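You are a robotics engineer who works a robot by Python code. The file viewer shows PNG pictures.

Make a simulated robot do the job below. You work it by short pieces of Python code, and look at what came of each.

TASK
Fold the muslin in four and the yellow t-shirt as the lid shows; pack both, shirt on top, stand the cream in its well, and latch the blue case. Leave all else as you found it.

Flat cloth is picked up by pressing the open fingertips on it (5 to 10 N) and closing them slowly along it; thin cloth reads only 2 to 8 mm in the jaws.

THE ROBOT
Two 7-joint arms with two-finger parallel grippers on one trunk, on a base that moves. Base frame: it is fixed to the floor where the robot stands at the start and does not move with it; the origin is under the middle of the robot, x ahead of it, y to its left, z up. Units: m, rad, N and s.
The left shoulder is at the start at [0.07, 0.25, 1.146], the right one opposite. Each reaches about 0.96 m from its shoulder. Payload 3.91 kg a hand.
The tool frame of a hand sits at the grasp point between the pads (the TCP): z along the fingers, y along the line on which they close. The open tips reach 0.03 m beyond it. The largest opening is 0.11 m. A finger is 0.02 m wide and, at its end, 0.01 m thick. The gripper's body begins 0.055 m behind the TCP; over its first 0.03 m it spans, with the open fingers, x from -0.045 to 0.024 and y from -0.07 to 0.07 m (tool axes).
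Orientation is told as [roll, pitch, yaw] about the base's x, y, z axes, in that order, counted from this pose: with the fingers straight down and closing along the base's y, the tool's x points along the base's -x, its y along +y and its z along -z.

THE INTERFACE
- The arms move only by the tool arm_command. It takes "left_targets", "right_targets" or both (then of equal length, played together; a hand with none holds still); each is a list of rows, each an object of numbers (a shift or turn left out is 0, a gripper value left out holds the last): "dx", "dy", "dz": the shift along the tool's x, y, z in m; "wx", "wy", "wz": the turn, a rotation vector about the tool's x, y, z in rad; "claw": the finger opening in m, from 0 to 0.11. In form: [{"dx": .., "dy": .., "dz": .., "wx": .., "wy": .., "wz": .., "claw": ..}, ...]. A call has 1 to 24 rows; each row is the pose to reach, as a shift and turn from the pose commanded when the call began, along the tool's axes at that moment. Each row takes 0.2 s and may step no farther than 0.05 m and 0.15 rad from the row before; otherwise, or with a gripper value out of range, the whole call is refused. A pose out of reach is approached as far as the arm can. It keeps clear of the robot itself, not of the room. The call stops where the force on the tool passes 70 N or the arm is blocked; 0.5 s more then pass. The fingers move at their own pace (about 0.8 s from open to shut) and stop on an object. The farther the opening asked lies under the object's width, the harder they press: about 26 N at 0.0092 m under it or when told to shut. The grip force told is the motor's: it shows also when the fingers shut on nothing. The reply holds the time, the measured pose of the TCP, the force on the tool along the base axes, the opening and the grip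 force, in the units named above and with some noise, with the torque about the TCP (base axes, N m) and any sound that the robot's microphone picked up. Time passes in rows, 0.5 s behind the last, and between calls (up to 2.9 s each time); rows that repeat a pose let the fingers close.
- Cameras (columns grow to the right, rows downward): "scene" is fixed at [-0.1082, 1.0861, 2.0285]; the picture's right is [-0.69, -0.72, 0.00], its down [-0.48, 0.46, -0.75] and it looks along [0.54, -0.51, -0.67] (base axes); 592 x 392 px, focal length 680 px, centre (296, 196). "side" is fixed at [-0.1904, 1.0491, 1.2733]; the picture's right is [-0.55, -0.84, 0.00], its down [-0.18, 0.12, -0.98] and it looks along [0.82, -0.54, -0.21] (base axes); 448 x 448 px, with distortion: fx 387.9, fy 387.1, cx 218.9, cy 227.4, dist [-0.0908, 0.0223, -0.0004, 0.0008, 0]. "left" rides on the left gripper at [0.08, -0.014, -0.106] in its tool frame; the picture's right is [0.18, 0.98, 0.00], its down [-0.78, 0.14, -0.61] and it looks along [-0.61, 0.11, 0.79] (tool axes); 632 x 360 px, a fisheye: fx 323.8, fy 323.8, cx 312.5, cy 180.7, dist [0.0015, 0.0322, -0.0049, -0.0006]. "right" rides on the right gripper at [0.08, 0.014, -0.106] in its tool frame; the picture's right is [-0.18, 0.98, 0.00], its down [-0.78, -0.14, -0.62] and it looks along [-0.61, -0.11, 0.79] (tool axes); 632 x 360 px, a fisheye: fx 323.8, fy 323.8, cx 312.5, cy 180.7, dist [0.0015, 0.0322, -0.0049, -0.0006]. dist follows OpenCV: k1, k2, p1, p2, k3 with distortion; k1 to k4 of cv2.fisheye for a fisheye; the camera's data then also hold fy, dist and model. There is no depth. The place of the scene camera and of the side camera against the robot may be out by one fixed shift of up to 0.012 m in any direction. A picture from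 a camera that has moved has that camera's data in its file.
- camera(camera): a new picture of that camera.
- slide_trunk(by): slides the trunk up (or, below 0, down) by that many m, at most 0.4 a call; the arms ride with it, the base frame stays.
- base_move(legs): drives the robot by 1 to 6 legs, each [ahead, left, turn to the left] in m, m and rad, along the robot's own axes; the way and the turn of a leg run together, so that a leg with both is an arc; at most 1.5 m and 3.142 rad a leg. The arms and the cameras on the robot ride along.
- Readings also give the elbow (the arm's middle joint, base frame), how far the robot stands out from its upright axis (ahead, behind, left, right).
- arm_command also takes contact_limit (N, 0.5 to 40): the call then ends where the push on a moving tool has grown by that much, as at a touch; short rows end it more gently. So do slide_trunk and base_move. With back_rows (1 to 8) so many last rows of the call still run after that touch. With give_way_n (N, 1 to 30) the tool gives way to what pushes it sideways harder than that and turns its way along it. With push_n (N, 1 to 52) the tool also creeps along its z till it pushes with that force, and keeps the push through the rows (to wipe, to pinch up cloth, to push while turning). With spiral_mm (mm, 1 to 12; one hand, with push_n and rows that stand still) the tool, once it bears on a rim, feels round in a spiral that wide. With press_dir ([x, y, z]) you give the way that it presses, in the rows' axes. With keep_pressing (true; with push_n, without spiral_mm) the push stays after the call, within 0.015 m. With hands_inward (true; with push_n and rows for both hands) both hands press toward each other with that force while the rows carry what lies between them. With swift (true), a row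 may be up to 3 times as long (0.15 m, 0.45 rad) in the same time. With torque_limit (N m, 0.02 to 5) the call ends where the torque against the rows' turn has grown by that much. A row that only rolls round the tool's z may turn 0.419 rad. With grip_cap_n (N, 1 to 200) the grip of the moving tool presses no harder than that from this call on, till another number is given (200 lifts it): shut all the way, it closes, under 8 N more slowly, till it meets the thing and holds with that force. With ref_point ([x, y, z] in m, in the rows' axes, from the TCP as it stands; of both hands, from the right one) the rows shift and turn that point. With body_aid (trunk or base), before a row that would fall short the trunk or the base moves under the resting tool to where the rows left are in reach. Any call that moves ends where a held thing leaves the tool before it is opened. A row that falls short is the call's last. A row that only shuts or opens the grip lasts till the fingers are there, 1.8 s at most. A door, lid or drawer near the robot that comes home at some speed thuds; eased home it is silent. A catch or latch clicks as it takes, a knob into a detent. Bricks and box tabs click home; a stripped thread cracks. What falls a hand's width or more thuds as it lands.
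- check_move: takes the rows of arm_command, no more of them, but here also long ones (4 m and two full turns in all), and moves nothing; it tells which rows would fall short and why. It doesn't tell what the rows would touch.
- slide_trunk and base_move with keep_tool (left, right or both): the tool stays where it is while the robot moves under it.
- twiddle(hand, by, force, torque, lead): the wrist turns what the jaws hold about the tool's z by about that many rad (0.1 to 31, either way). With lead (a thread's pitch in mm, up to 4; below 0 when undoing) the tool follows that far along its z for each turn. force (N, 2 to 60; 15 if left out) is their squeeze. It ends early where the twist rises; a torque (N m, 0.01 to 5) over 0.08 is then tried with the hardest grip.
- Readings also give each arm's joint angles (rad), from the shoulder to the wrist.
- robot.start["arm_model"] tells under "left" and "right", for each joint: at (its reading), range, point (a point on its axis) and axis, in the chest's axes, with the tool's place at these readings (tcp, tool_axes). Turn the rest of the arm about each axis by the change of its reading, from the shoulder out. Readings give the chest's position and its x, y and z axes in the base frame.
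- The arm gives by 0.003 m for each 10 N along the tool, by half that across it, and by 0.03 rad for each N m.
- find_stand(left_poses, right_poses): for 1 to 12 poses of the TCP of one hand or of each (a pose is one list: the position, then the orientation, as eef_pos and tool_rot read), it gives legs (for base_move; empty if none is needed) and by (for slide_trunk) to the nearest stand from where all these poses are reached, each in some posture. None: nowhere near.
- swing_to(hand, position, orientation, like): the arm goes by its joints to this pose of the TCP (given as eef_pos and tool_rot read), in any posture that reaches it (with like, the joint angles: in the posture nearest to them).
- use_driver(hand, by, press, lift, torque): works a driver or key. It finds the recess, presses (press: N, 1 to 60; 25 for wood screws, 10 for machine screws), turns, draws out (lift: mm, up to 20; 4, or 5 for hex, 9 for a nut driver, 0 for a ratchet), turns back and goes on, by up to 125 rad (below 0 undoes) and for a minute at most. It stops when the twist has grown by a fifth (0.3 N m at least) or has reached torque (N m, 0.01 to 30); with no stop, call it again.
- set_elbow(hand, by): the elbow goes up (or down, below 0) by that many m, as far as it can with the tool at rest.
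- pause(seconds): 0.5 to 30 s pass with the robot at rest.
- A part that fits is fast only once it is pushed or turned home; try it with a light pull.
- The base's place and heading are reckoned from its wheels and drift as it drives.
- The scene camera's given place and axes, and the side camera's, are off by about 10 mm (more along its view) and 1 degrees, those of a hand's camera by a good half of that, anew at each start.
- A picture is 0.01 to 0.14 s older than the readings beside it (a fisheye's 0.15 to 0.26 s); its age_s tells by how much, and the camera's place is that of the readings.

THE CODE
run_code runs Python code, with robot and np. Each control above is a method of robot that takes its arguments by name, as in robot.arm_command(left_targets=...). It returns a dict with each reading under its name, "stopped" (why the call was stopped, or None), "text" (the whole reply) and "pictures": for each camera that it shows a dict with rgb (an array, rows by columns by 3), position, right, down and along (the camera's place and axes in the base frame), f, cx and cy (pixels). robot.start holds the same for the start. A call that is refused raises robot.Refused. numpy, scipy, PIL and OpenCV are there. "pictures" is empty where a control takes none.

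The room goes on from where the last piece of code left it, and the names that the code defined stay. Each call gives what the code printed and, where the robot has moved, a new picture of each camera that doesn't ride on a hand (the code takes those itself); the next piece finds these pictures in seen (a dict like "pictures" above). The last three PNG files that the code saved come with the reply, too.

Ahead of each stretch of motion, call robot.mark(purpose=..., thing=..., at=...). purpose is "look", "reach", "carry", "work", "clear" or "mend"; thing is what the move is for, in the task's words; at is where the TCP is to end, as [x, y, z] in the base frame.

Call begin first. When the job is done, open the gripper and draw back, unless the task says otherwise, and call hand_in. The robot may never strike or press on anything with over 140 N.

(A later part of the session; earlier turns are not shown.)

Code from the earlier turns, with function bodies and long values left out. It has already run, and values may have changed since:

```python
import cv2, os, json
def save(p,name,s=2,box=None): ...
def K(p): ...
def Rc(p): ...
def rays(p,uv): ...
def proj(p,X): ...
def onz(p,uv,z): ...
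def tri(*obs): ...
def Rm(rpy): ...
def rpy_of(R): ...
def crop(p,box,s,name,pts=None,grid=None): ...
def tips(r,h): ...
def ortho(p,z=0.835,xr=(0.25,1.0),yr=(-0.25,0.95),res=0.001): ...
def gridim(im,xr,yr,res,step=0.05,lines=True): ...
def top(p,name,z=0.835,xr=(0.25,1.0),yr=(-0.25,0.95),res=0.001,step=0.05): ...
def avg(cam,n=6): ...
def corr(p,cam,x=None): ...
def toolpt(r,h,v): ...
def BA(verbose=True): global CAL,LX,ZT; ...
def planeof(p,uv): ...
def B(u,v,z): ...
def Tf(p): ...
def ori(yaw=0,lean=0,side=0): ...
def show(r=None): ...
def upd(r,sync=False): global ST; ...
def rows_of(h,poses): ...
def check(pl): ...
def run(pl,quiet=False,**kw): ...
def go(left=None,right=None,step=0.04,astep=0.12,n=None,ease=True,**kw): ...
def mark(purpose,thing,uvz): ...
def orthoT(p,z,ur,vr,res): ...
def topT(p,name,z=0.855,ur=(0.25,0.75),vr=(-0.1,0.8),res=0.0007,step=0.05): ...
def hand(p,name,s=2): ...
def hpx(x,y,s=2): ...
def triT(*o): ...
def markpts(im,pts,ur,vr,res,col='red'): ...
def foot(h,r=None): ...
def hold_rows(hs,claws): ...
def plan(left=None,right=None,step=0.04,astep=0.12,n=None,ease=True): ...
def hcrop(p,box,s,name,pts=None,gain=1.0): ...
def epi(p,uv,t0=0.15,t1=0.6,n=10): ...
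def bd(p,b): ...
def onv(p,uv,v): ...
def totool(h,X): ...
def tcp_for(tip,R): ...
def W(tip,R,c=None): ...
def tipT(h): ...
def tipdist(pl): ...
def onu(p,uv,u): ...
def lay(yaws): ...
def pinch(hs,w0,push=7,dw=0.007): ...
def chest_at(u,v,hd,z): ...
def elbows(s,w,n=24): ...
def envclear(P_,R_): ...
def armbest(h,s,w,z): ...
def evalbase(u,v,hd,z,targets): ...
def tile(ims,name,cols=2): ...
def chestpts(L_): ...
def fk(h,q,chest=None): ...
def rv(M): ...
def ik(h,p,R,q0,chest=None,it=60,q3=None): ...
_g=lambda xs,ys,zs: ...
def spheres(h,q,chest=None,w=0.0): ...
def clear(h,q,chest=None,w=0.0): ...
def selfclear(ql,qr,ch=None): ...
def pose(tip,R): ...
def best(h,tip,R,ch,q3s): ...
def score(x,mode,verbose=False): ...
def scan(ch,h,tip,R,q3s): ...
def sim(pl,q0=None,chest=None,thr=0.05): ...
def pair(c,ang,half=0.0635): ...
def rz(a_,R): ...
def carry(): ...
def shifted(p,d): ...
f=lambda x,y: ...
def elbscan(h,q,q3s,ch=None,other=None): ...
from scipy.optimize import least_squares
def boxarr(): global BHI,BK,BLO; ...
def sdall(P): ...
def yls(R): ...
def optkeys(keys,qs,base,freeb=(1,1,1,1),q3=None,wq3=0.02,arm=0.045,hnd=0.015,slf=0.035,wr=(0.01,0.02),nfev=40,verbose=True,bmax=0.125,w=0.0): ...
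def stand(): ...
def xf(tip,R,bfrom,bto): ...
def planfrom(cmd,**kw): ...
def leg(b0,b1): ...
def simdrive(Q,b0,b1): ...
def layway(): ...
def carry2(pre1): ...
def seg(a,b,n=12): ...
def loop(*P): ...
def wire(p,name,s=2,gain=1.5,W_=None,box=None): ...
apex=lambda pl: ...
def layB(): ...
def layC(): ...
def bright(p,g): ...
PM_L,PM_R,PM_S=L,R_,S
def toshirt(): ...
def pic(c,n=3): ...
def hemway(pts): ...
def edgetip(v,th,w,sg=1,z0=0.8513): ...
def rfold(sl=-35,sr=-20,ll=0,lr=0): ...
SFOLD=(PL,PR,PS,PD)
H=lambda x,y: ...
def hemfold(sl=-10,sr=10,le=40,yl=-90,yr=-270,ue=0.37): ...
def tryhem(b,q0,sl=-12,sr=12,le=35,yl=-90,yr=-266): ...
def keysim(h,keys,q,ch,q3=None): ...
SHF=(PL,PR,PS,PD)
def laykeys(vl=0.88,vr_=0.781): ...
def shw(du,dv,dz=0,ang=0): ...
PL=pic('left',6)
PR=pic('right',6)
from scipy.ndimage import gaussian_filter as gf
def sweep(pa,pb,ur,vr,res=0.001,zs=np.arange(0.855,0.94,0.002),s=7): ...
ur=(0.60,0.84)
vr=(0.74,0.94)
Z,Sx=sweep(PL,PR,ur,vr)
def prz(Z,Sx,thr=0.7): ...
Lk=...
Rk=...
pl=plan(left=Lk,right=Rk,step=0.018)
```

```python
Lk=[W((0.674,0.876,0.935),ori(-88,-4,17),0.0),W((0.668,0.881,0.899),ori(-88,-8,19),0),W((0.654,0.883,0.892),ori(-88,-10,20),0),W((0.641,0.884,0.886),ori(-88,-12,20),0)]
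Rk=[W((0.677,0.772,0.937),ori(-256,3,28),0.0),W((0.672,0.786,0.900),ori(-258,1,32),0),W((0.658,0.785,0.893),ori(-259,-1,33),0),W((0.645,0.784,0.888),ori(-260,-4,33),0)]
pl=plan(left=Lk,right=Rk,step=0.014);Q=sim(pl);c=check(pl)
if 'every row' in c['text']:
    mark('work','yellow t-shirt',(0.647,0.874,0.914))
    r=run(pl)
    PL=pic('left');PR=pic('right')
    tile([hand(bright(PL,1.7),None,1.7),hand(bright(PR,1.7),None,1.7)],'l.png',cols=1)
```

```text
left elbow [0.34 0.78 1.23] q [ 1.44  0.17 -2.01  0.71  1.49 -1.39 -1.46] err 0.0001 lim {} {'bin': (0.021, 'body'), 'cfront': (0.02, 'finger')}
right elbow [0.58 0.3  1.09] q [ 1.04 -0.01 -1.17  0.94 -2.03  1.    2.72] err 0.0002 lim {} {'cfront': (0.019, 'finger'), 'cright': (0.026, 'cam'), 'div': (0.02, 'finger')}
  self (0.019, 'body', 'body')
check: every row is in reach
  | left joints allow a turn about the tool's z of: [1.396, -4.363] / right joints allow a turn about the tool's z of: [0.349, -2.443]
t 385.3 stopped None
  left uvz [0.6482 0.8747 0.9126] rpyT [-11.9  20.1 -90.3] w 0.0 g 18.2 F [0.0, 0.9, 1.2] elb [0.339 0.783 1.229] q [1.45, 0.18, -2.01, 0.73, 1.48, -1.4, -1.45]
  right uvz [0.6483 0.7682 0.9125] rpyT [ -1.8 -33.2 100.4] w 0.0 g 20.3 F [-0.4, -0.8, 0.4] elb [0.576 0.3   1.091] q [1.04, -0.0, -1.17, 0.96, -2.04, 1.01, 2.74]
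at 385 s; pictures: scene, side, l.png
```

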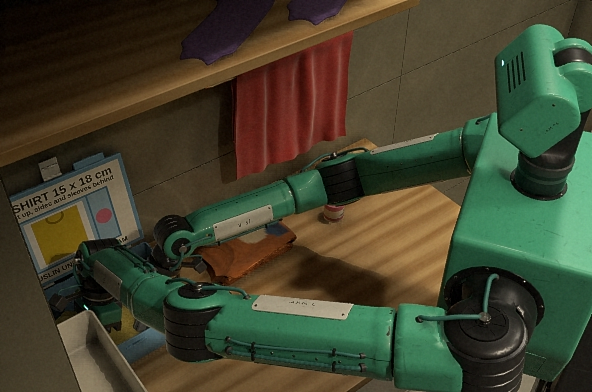

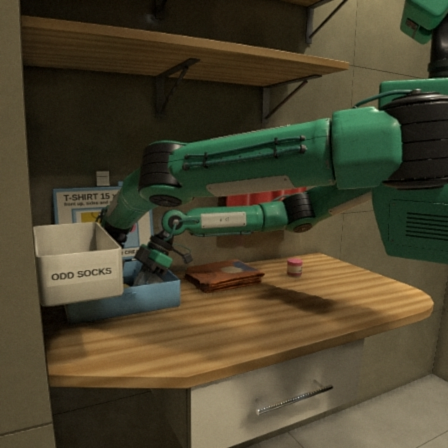

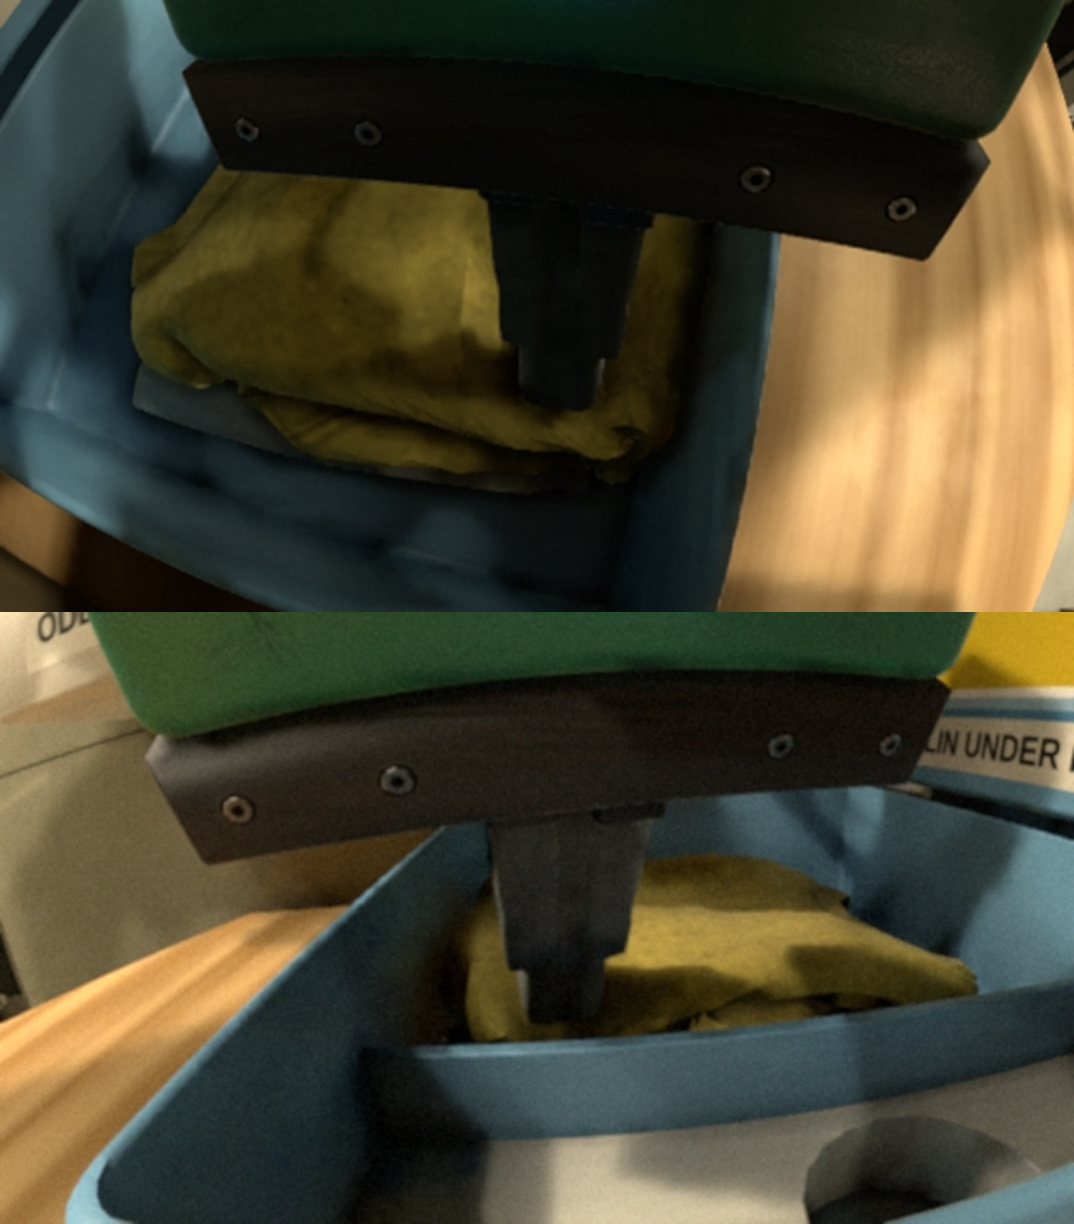

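```python
Lk=[W((0.644,0.876,0.912),ori(-88,-11,20),0.0),W((0.652,0.862,0.96),ori(-88,-5,18),0.0),W((0.66,0.845,1.03),ori(-90,6,12),0.0)]
Rk=[W((0.646,0.772,0.912),ori(-259,-3,32),0.0),W((0.655,0.74,0.96),ori(-255,0,24),0.02),W((0.675,0.68,1.02),ori(-248,0,10),0.06)]
pl=plan(left=Lk,right=Rk,step=0.025);Q=sim(pl);c=check(pl)
if 'every row' in c['text']:
    mark('clear','yellow t-shirt',(0.657,0.839,1.06))
    r=run(pl)
    PL=pic('left',5);PR=pic('right',5);PS=pic('scene');PD=pic('side')
    tile([hand(bright(PL,1.5),None,1.7),hand(bright(PR,1.5),None,1.7)],'l.png',cols=1)
    ur=(0.58,0.86);vr=(0.64,0.96)
    tile([topT(bright(p,1.5),None,z=0.885,ur=ur,vr=vr,res=0.0004,step=0.02) for p in(PL,PR)],'a.png')
```

```text
left elbow [0.28 0.85 1.32] q [ 1.67  0.42 -1.88  1.18  1.52 -1.31 -1.32] err 0.0001 lim {} {'bin': (0.017, 'body'), 'cfront': (0.022, 'finger')}
right elbow [0.63 0.28 1.18] q [ 1.3   0.12 -1.23  1.18 -1.93  1.56  2.7 ] err 0.0 lim {} {'cfront': (0.02, 'finger'), 'cright': (0.041, 'cam'), 'div': (0.023, 'finger')}
  self (0.026, 'body', 'body')
check: every row is in reach
  | left joints allow a turn about the tool's z of: [1.571, -4.363] / right joints allow a turn about the tool's z of: [0.349, -5.585]
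t 387.5 stopped None
  left uvz [0.6577 0.8397 1.0584] rpyT [  6.1  11.9 -89.4] w 0.0 g 18.0 F [-0.2, 0.4, 0.6] elb [0.273 0.85  1.32 ] q [1.68, 0.42, -1.88, 1.2, 1.52, -1.31, -1.31]
  right uvz [0.6762 0.6756 1.048 ] rpyT [ -3.7  -9.4 112.5] w 0.0602 g 0.0 F [-0.2, -0.1, 0.0] elb [0.636 0.273 1.188] q [1.31, 0.13, -1.25, 1.19, -1.92, 1.55, 2.71]
at 388 s; pictures: scene, side, l.png, a.png
```

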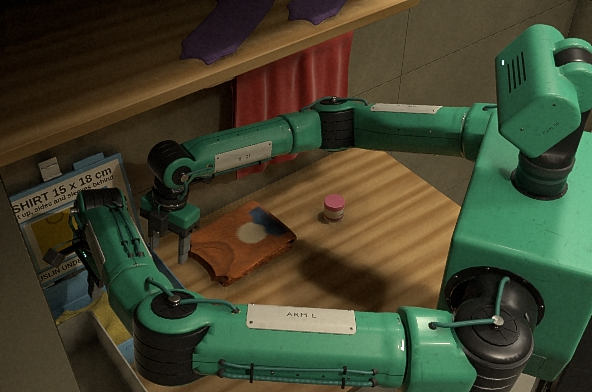

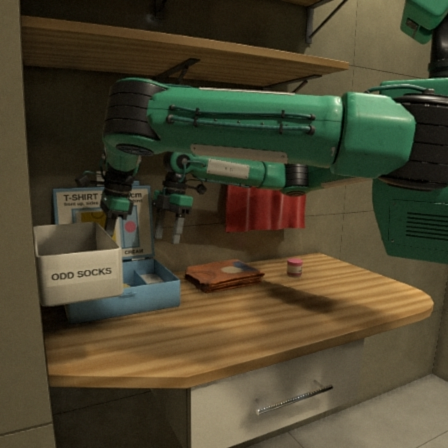

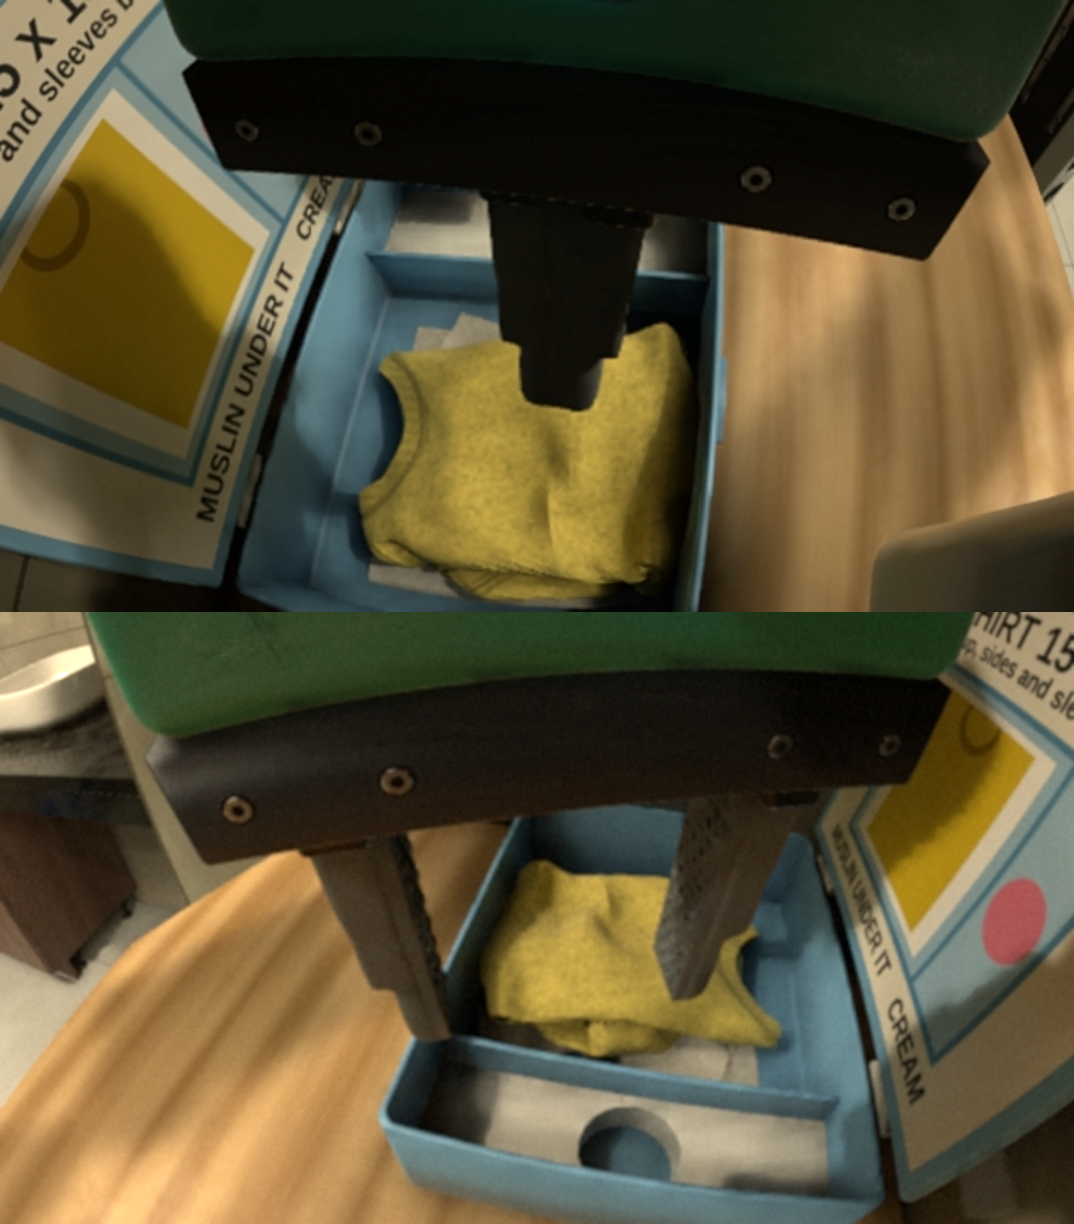

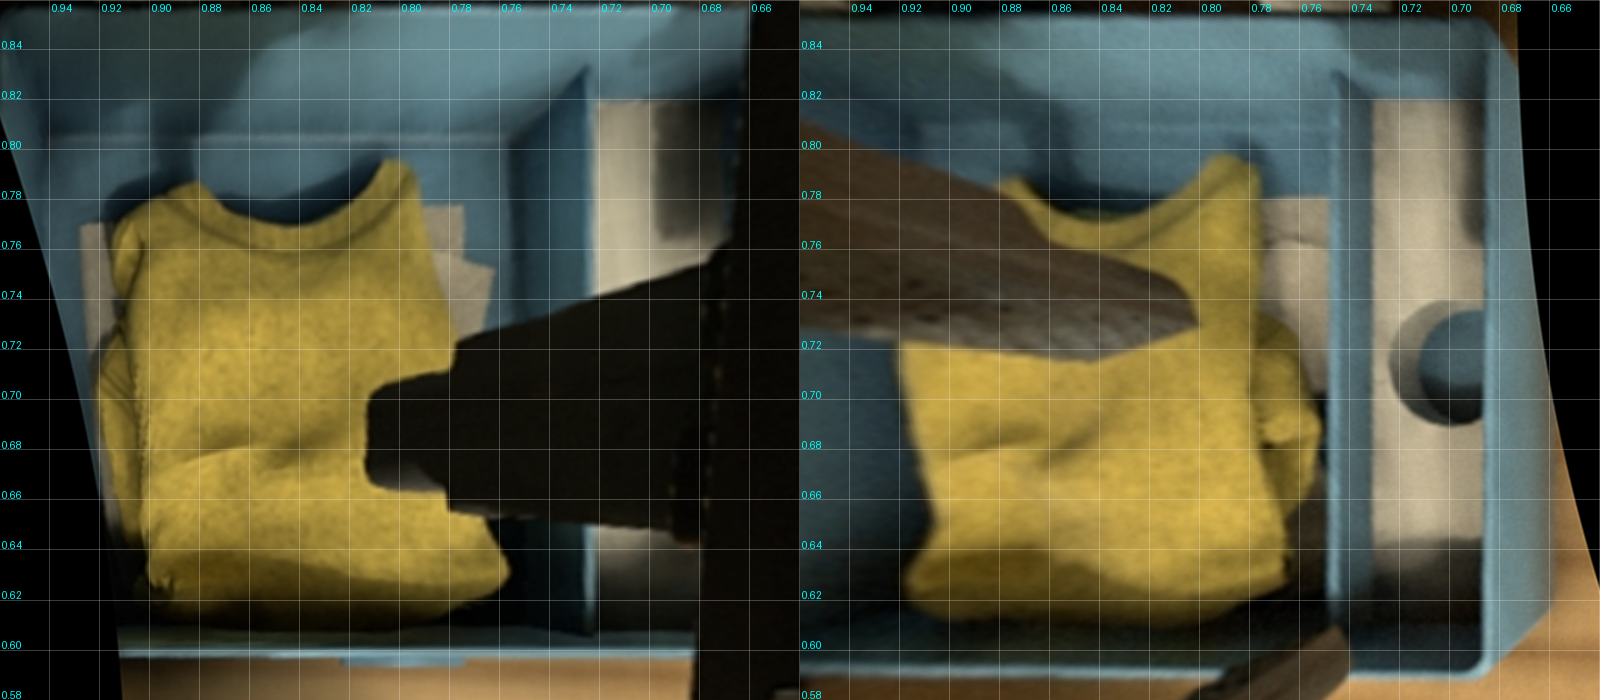

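```python
SC2=(PL,PR,PS,PD)
crop(PS,(315,188,355,230),16,'s.png',pts=[B(0.685+0.024*np.cos(t),0.222+0.024*np.sin(t),0.9025) for t in np.arange(0,6.28,np.pi/4)])
wp_=[B(0.7146+0.026*np.cos(t),0.7017+0.026*np.sin(t),0.879) for t in np.arange(0,6.28,np.pi/6)]+[B(0.7146+0.026*np.cos(t),0.7017+0.026*np.sin(t),0.855) for t in np.arange(0,3.2,np.pi/6)]
hcrop(PR,(320,270,420,350),9,'r.png',pts=wp_,gain=1.6)
for yc in(-200,-220,-235):
    Lk=[W((0.635,0.81,1.075),ori(-55,22,6),0.03),W((0.61,0.785,1.10),ori(-15,40,2),0.06),W((0.61,0.78,1.11),ori(0,50,0),0.075)]
    Rk=[W((0.675,0.50,1.005),ori(-248+(yc+248)*.4,0,4),0.07),W((0.683,0.29,0.975),ori(-248+(yc+248)*.9,0,0),0.075),W((0.685,0.222,0.93),ori(yc,0,0),0.075)]
    pl=plan(left=Lk,right=Rk);print(yc,len(pl['left']));Q=sim(pl)
```

```text
-200 17
left elbow [0.1  0.93 1.28] q [ 1.55  0.9  -1.63  1.91  1.   -0.76  0.72] err 0.0 lim {} {'bin': (0.031, 'body'), 'wall': (0.004, 'elbow')}
right elbow [ 0.6  -0.13  1.21] q [ 1.04  1.2  -1.33  2.05 -1.86  1.43  1.73] err 0.0 lim {} {'towel': (0.013, 'cam')}
  self (0.068, 'wrist', 'wrist')
-220 17
left elbow [0.1  0.93 1.28] q [ 1.55  0.9  -1.63  1.91  1.   -0.76  0.72] err 0.0 lim {} {'bin': (0.031, 'body'), 'wall': (0.004, 'elbow')}
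right elbow [ 0.6  -0.13  1.2 ] q [ 1.02  1.19 -1.3   2.05 -1.86  1.44  2.08] err 0.0 lim {} {'towel': (0.033, 'cam')}
  self (0.068, 'wrist', 'wrist')
-235 17
left elbow [0.1  0.93 1.28] q [ 1.55  0.9  -1.63  1.91  1.   -0.76  0.72] err 0.0 lim {} {'bin': (0.031, 'body'), 'wall': (0.004, 'elbow')}
right elbow [ 0.6  -0.13  1.2 ] q [ 0.99  1.19 -1.27  2.05 -1.87  1.45  2.34] err 0.0 lim {} {'towel': (0.044, 'body')}
  self (0.068, 'wrist', 'wrist')
at 388 s; pictures: s.png, r.png
```

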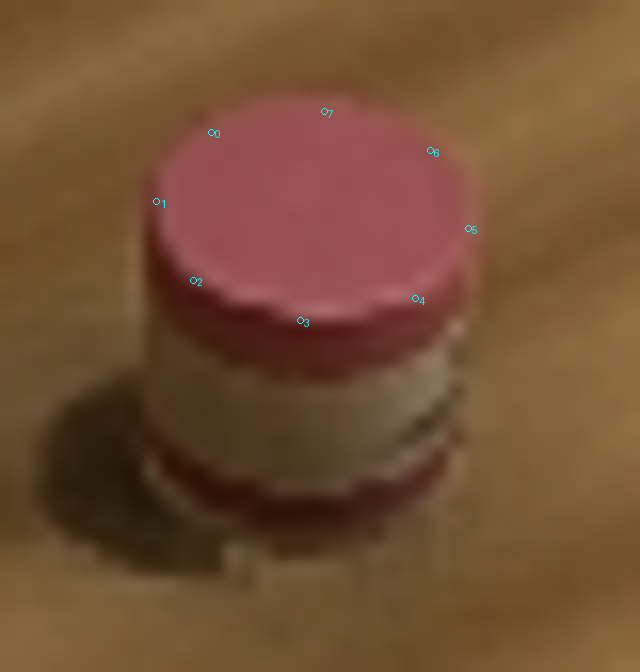

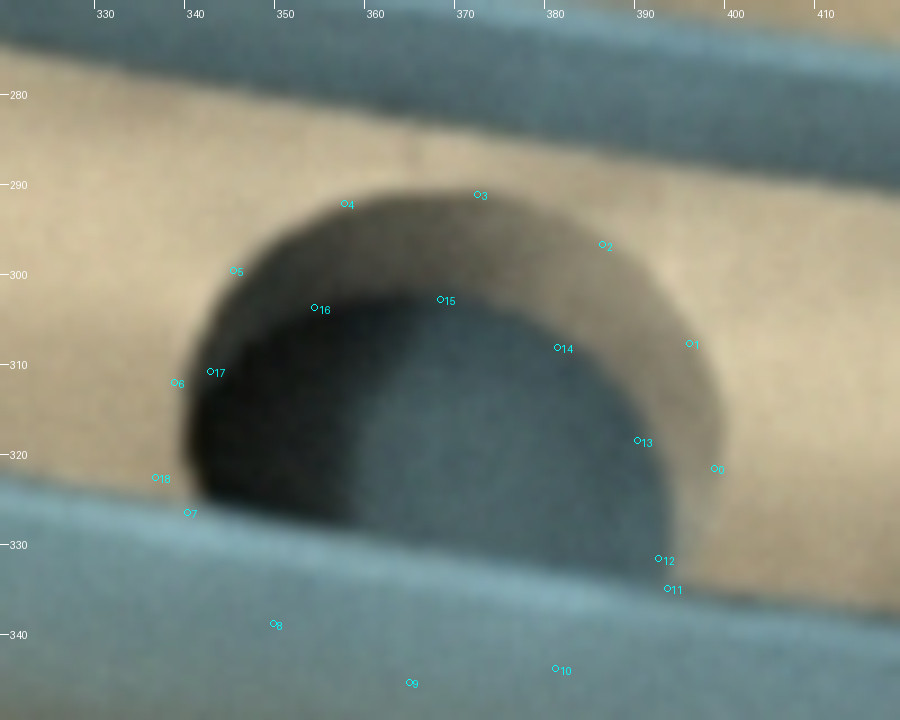

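```python
S0_=SHF[2];D0_=SHF[3]
a=crop(bright(S0_,1.5),(25,140,130,200),9,None,grid=10);b=crop(bright(D0_,1.5),(80,160,160,200),12,None,grid=10)
tile([a,b],'a.png',cols=1)
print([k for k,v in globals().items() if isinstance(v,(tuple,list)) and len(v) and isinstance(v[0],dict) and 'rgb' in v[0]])
tile([hand(bright(p,1.4),None,1.4) for p in(PM_L,PM_R,SHF[1],SFOLD[1])],'b.png')
```

```text
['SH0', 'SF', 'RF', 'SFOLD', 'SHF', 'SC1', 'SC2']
at 388 s; pictures: a.png, b.png
```

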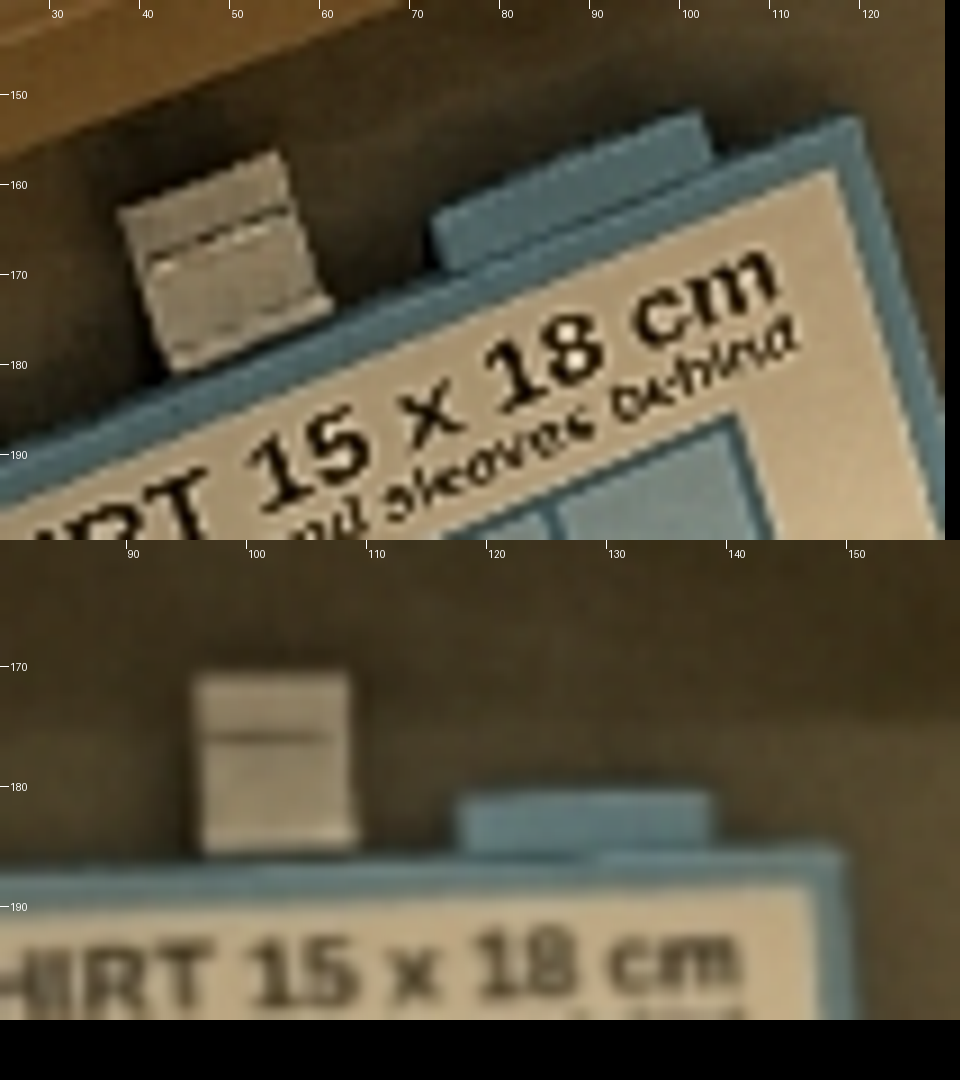

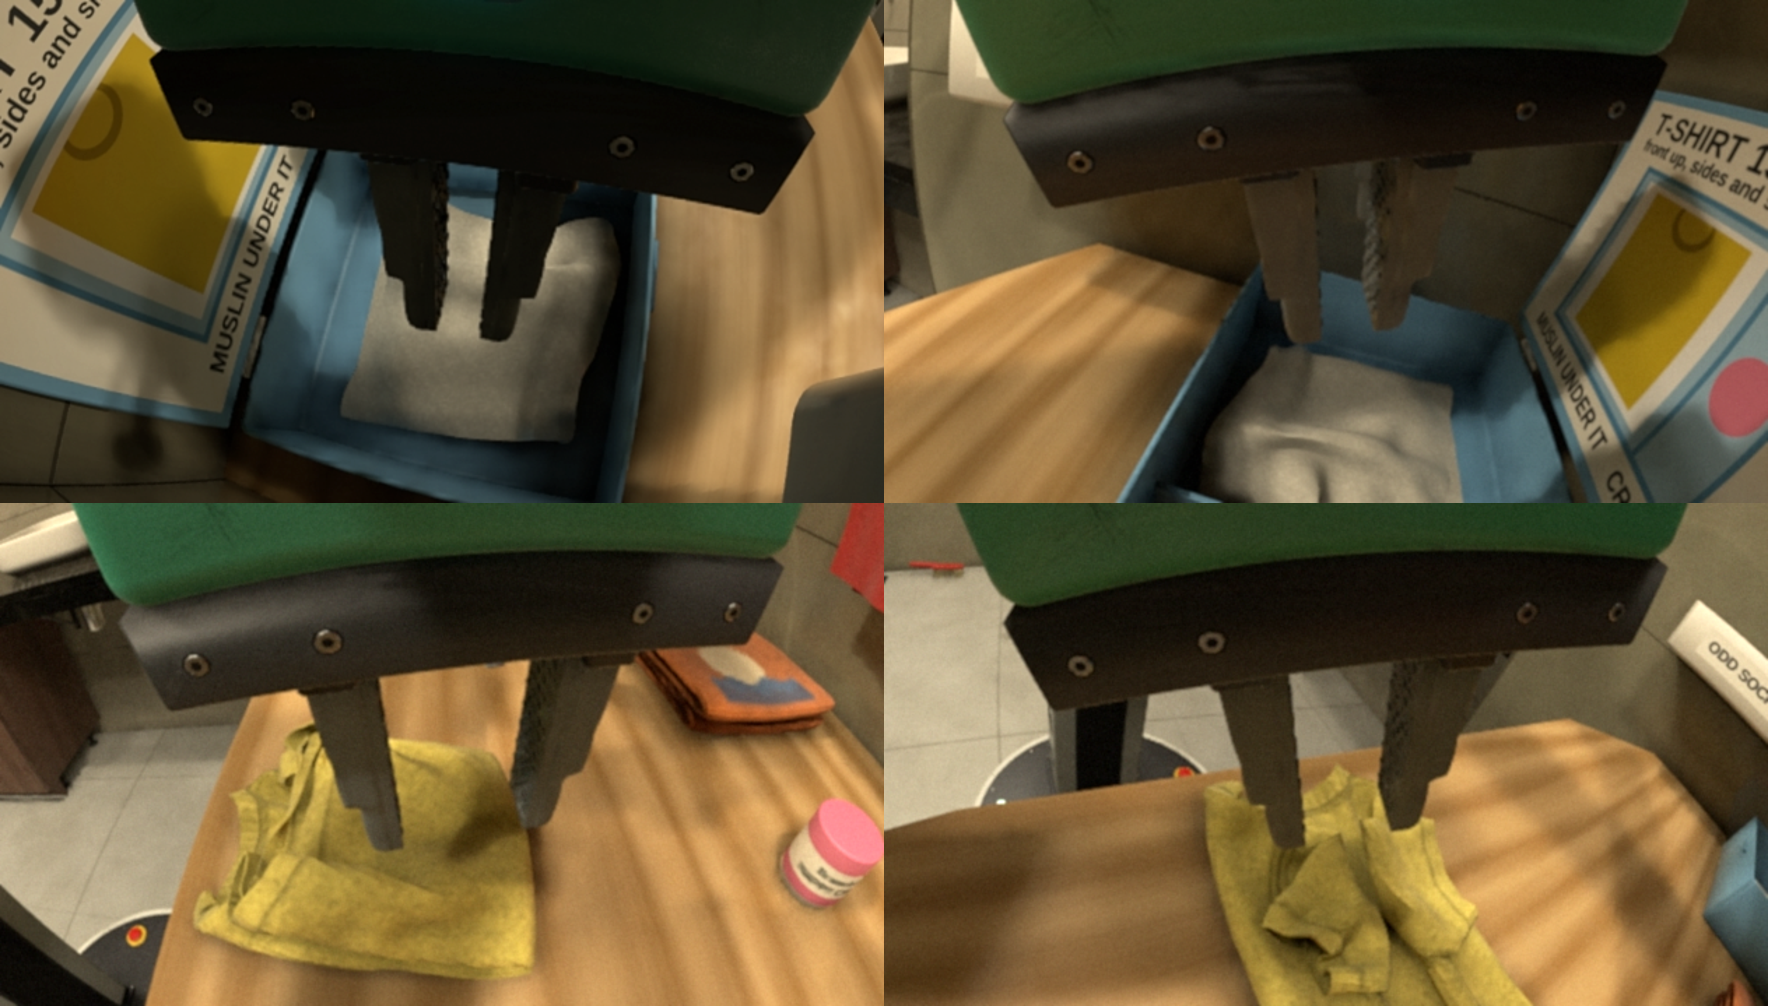

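```python
yc=-242
Rk=[W((0.675,0.50,1.0),ori(-246,0,4),0.07),W((0.684,0.29,0.97),ori(-243,0,0),0.075),W((0.686,0.221,0.925),ori(yc,0,0),0.075)]
pl=plan(right=Rk);Q=sim(pl);c=check(pl)
if 'every row' in c['text']:
    mark('reach','cream',(0.686,0.221,0.911))
    r=run(pl)
    PR=pic('right',5)
    hcrop(PR,(200,120,460,340),4.5,'r.png',gain=1.3,pts=[B(0.686+0.024*np.cos(t),0.221+0.024*np.sin(t),0.9025) for t in np.arange(0,6.28,np.pi/6)])
    print(tipT('right'))
```

```text
right elbow [ 0.59 -0.13  1.2 ] q [ 0.98  1.19 -1.27  2.04 -1.87  1.44  2.45] err 0.0 lim {} {'towel': (0.041, 'body')}
  self (0.07, 'wrist', 'wrist')
check: every row is in reach
  | right joints allow a turn about the tool's z of: [0.524, -5.411]
t 391.5 stopped None
  left uvz [0.6587 0.8382 1.0588] rpyT [  6.   12.  -89.4] w 0.0 g 18.0 F [-0.3, 0.4, 0.5] elb [0.274 0.849 1.319] q [1.68, 0.42, -1.88, 1.19, 1.52, -1.31, -1.32]
  right uvz [0.6868 0.2234 0.9541] rpyT [  0.1   0.  117.9] w 0.0732 g 0.2 F [0.2, -0.1, 0.0] elb [ 0.593 -0.135  1.193] q [0.96, 1.18, -1.23, 2.04, -1.88, 1.46, 2.46]
[0.6868 0.2234 0.9241]
at 391 s; pictures: scene, side, r.png
```

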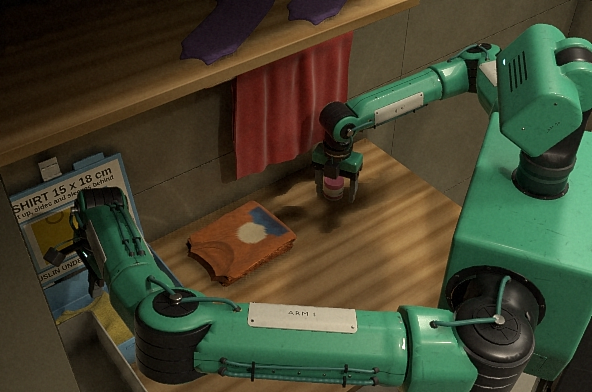

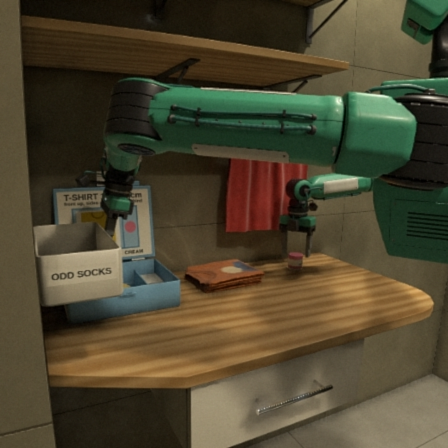

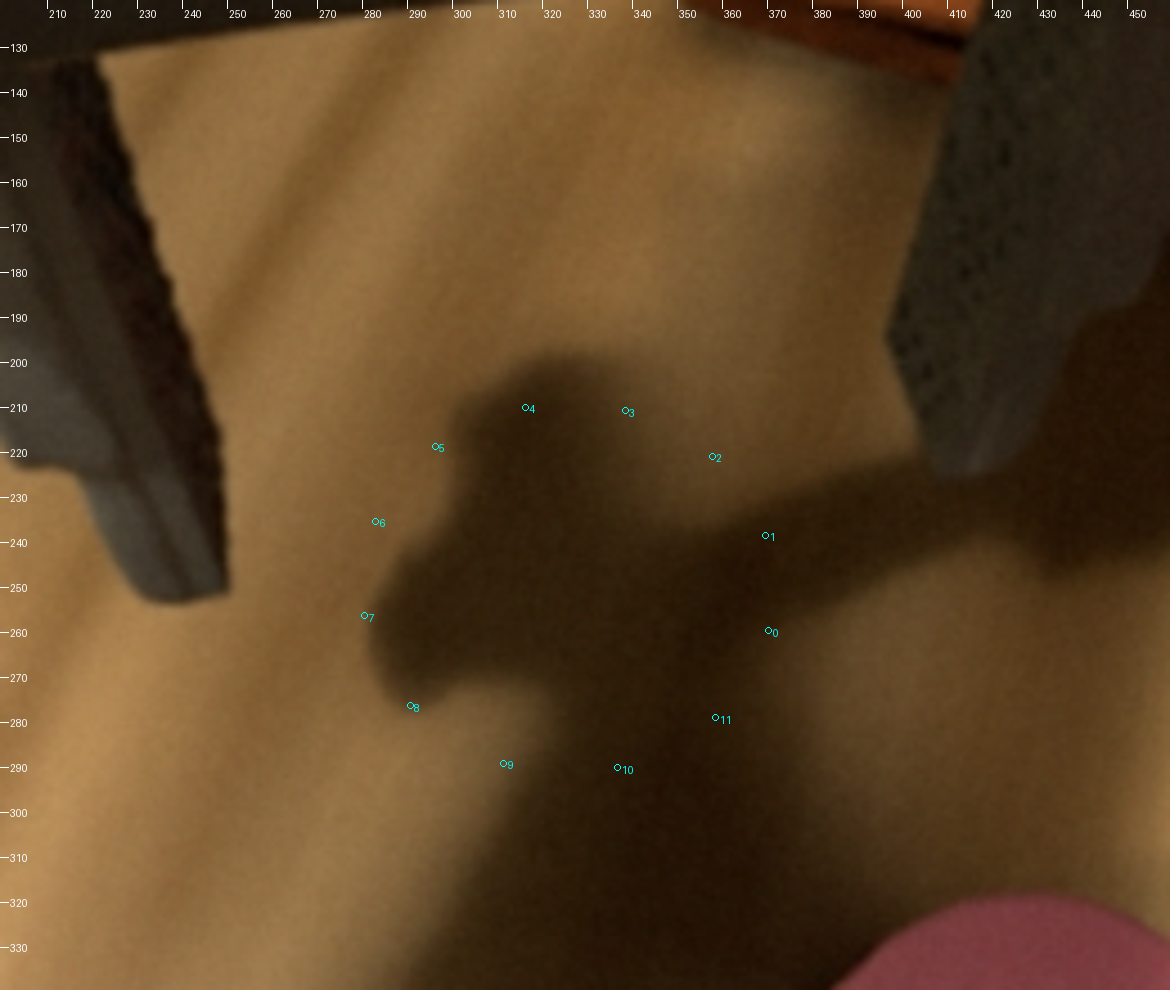

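```python
print(r['text'])
PS=pic('scene',4);PD=pic('side',4);PR=pic('right',4)
tile([crop(bright(PS,1.5),(290,150,380,240),7,None,grid=10),crop(bright(SC2[2],1.5),(290,150,380,240),7,None,grid=10),crop(bright(PD,1.5),(260,210,330,280),9,None,grid=10),crop(bright(SC2[3],1.5),(260,210,330,280),9,None,grid=10)],'s.png')
hand(bright(PR,1.5),'r.png')
print([np.round(Tf(p+R@[0,0,.03]),3).tolist() for p,R,c in pl['right']])
```

```text
time: 391.5
left_eef_pos: [0.7467, 0.7608, 1.0588]
left_tool_rot: [0.105, 0.21, -1.67]
left_ft_force: [-0.3, 0.4, 0.5]
left_moment: [-0.1, -0.02, -0.02]
left_width: 0.0
left_grip_force: 18.0
left_joint angles: [1.677, 0.421, -1.878, 1.192, 1.525, -1.307, -1.316]
left_elbow: [0.366, 0.8142, 1.319]
right_eef_pos: [0.7072, 0.1467, 0.9541]
right_tool_rot: [0.002, 0.0, 1.948]
right_ft_force: [0.2, -0.1, 0.0]
right_moment: [0.02, 0.03, 0.01]
right_width: 0.0732
right_grip_force: 0.2
right_joint angles: [0.955, 1.183, -1.234, 2.044, -1.881, 1.459, 2.461]
right_elbow: [0.5751, -0.199, 1.1929]
right joints allow a turn about the tool's z of: [0.524, -5.411]
trunk travel left (down, up): [-0.72, 0.22]
robot x, y, heading: [0.1274, 0.2698, 0.429]
stands out: [0.81, 0.29, 0.48, 0.69]
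chest position: [0.1335, 0.2728, 1.2855]
chest axes: [[0.9102, 0.4142, -0.0042], [-0.4142, 0.9102, 0.0008], [0.0041, 0.001, 1.0]]
[[0.675, 0.656, 1.018], [0.674, 0.631, 1.015], [0.674, 0.601, 1.012], [0.674, 0.567, 1.008], [0.674, 0.529, 1.003], [0.675, 0.486, 0.998], [0.677, 0.442, 0.994], [0.679, 0.397, 0.989], [0.681, 0.354, 0.983], [0.683, 0.317, 0.976], [0.684, 0.286, 0.969], [0.685, 0.261, 0.956], [0.686, 0.24, 0.941], [0.686, 0.221, 0.925]]
at 391 s; pictures: s.png, r.png
```

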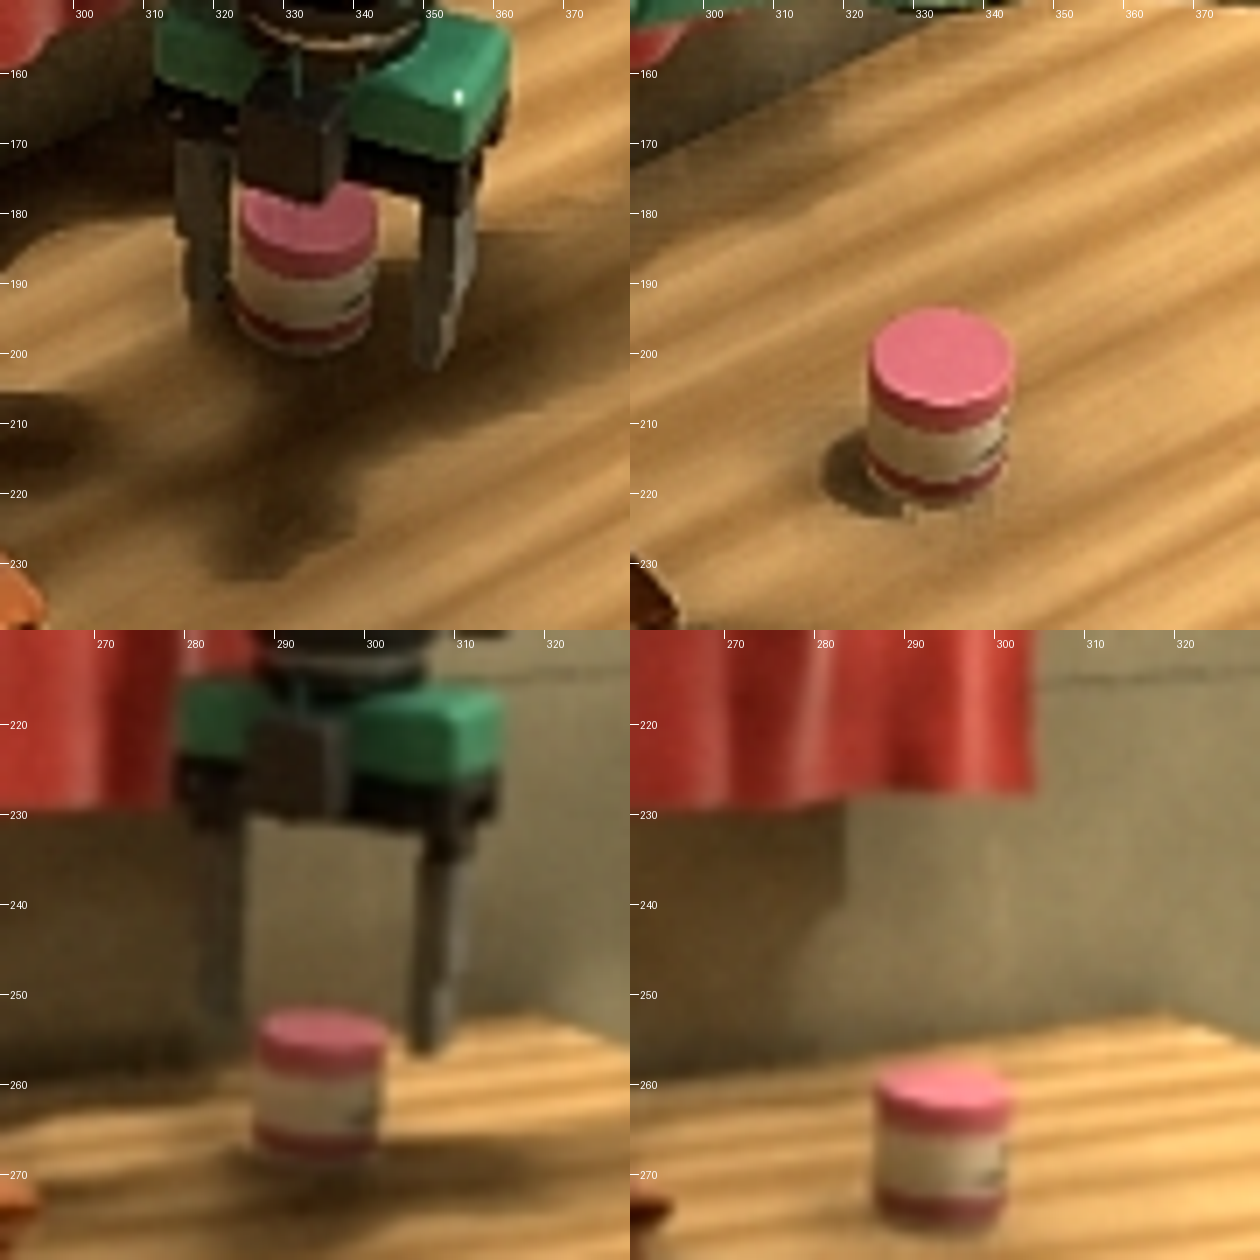

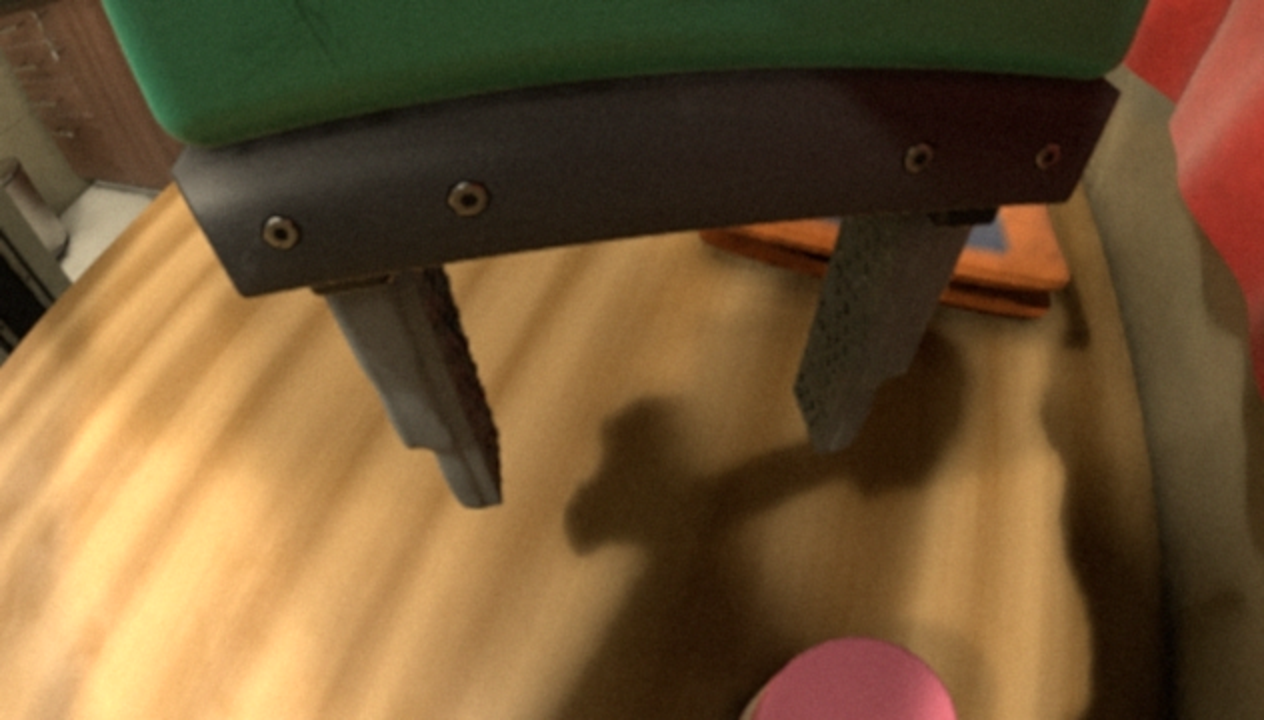

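```python
def capfit(p,z=0.9025,box=None):
    a=p['rgb'].astype(float);m=(a[...,0]>1.45*a[...,1])&(a[...,2]>0.9*a[...,1])&(a[...,0]>50)
    if box is not None:
        mm=np.zeros_like(m);x0,y0,x1,y1=box;mm[359-y1:360-y0,631-x1:632-x0]=True;m&=mm
    cs,_=cv2.findContours(m.astype(np.uint8),cv2.RETR_EXTERNAL,cv2.CHAIN_APPROX_NONE);c=max(cs,key=len)[:,0].astype(float)
    return c
import cv2
c=capfit(PR,box=(360,300,490,359));c=c[(c[:,1]>2)&(631-c[:,0]>385)]
X=Tf(onz(PR,c,0.9025))[:,:2]
f=least_squares(lambda x:np.linalg.norm(X-x[:2],axis=1)-x[2],[0.74,0.17,0.024],loss='soft_l1',f_scale=0.0005);print(f.x,len(X))
f2=least_squares(lambda x:np.linalg.norm(X-x[:2],axis=1)-0.0243,[0.74,0.17],loss='soft_l1',f_scale=0.0005);print(f2.x)
print(Tf(onz(PS,[(333.6,179.5)],0.9025)),Tf(onz(PS,[(334,199.9)],0.9025)))
hcrop(PR,(350,280,510,360),6,'r.png',gain=1.4,pts=[B(f2.x[0]+0.0243*np.cos(t),f2.x[1]+0.0243*np.sin(t),0.9025) for t in np.arange(0,6.28,np.pi/6)])
topT(bright(PR,1.4),'a.png',z=1.05,ur=(0.6,0.9),vr=(0.05,0.35))
CR=f2.x
for yc,ln in((-242,0),(-255,8),(-265,10),(-225,10)):
    pl=plan(right=[W((CR[0]-0.01,CR[1]+0.008,0.922),ori((yc-242)/2,ln/2,0),0.075),W((CR[0],CR[1],0.905),ori(yc,ln,0),0.075),W((CR[0],CR[1],0.881),ori(yc,ln,0),0.075)],step=0.02);print(yc,ln);sim(pl,thr=0.06)
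```

```text
[0.7507 0.1722 0.0254] 103
[0.7506 0.1735]
[[0.7472 0.17   0.9025]] [[0.6879 0.2196 0.9025]]
-242 0
right elbow [ 0.59 -0.15  1.19] q [ 0.91  1.21 -1.25  1.82 -1.87  1.34  2.23] err 0.0002 lim {} {'towel': (-0.007, 'wrist')}
  self (0.484, 'wrist', 'wrist')
-255 8
right elbow [ 0.58 -0.16  1.2 ] q [ 0.88  1.24 -1.25  1.92 -2.03  1.28  2.56] err 0.0 lim {} {'towel': (0.0, 'body')}
  self (0.484, 'wrist', 'wrist')
-265 10
right elbow [ 0.58 -0.16  1.19] q [ 0.86  1.24 -1.25  1.94 -2.08  1.27  2.77] err 0.0 lim {} {'towel': (0.0, 'body')}
  self (0.487, 'wrist', 'wrist')
-225 10
right elbow [ 0.58 -0.16  1.2 ] q [ 0.9   1.25 -1.29  1.94 -2.07  1.26  2.07] err 0.0 lim {} {'towel': (-0.001, 'cam')}
  self (0.485, 'wrist', 'wrist')
at 391 s; pictures: r.png, a.png
```

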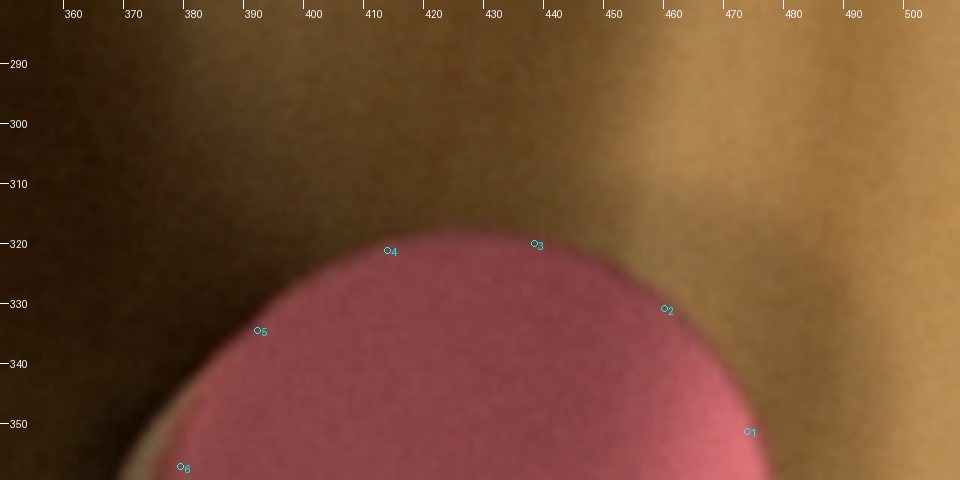

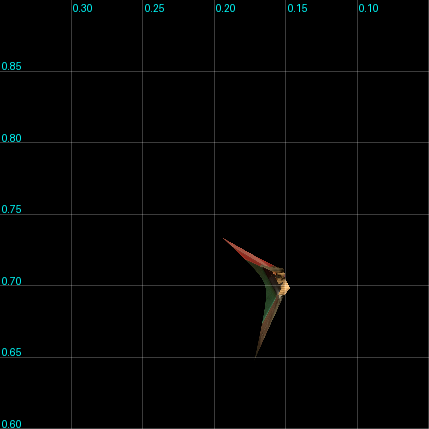

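```python
CR=np.array([0.7506,0.1732]);WELL=np.array([0.7156,0.7018])
def crp(c,ang,z,ln=22):
    "tip pose that has the jar's axis c on the tool axis 12 mm above the tips"
    R=rz(ang,ori(-180,ln,0));a=np.radians(ang);d=0.012*np.tan(np.radians(ln))
    return (c[0]+d*np.cos(a),c[1]+d*np.sin(a),z),R
ap=-10
Rk=[W((0.715,0.197,0.926),rz(-32,ori(-180,13,0)),0.075),W(*crp(CR-[0.011,-0.002],ap,0.916),0.075)]
pl=plan(right=Rk,step=0.025);Q=sim(pl,thr=0.06)
p2=planfrom({'right':pl['right'][-1]},right=[W(*crp(CR,ap,0.884),0.075)],step=0.015);Q=sim(p2,Q,thr=0.06)
Rk3=[W(*crp(CR-[0.012,-0.005],ap+3,0.925),0),W(*crp((0.705,0.32),15,0.985),0),W(*crp((0.705,0.55),55,1.0),0),W(*crp(WELL-[0,0.01],80,0.985),0),W(*crp(WELL,82,0.93),0),W(*crp(WELL,82,0.888),0)]
p3=planfrom({'right':p2['right'][-1]},right=Rk3);Q=sim(p3,Q,thr=0.06)
```

```text
right elbow [ 0.58 -0.16  1.21] q [ 0.98  1.27 -1.38  2.1  -2.31  1.35  1.65] err 0.0 lim {} {'towel': (0.007, 'cam')}
  self (0.469, 'wrist', 'wrist')
right elbow [ 0.58 -0.15  1.2 ] q [ 0.94  1.24 -1.4   2.03 -2.35  1.29  1.65] err 0.0002 lim {} {'towel': (-0.004, 'cam')}
  self (0.513, 'wrist', 'wrist')
right elbow [0.62 0.27 1.14] q [ 1.2   0.13 -1.43  1.   -1.92  1.07 -0.03] err 0.0 lim {} {'cfront': (0.044, 'body'), 'cback': (0.059, 'body'), 'cright': (0.015, 'finger'), 'div': (0.01, 'finger'), 'lid0': (0.045, 'body'), 'lid1': (0.054, 'body'), 'towel': (-0.0, 'cam')}
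  self (0.049, 'body', 'cam')
at 391 s; pictures: none, as the robot has not moved
```

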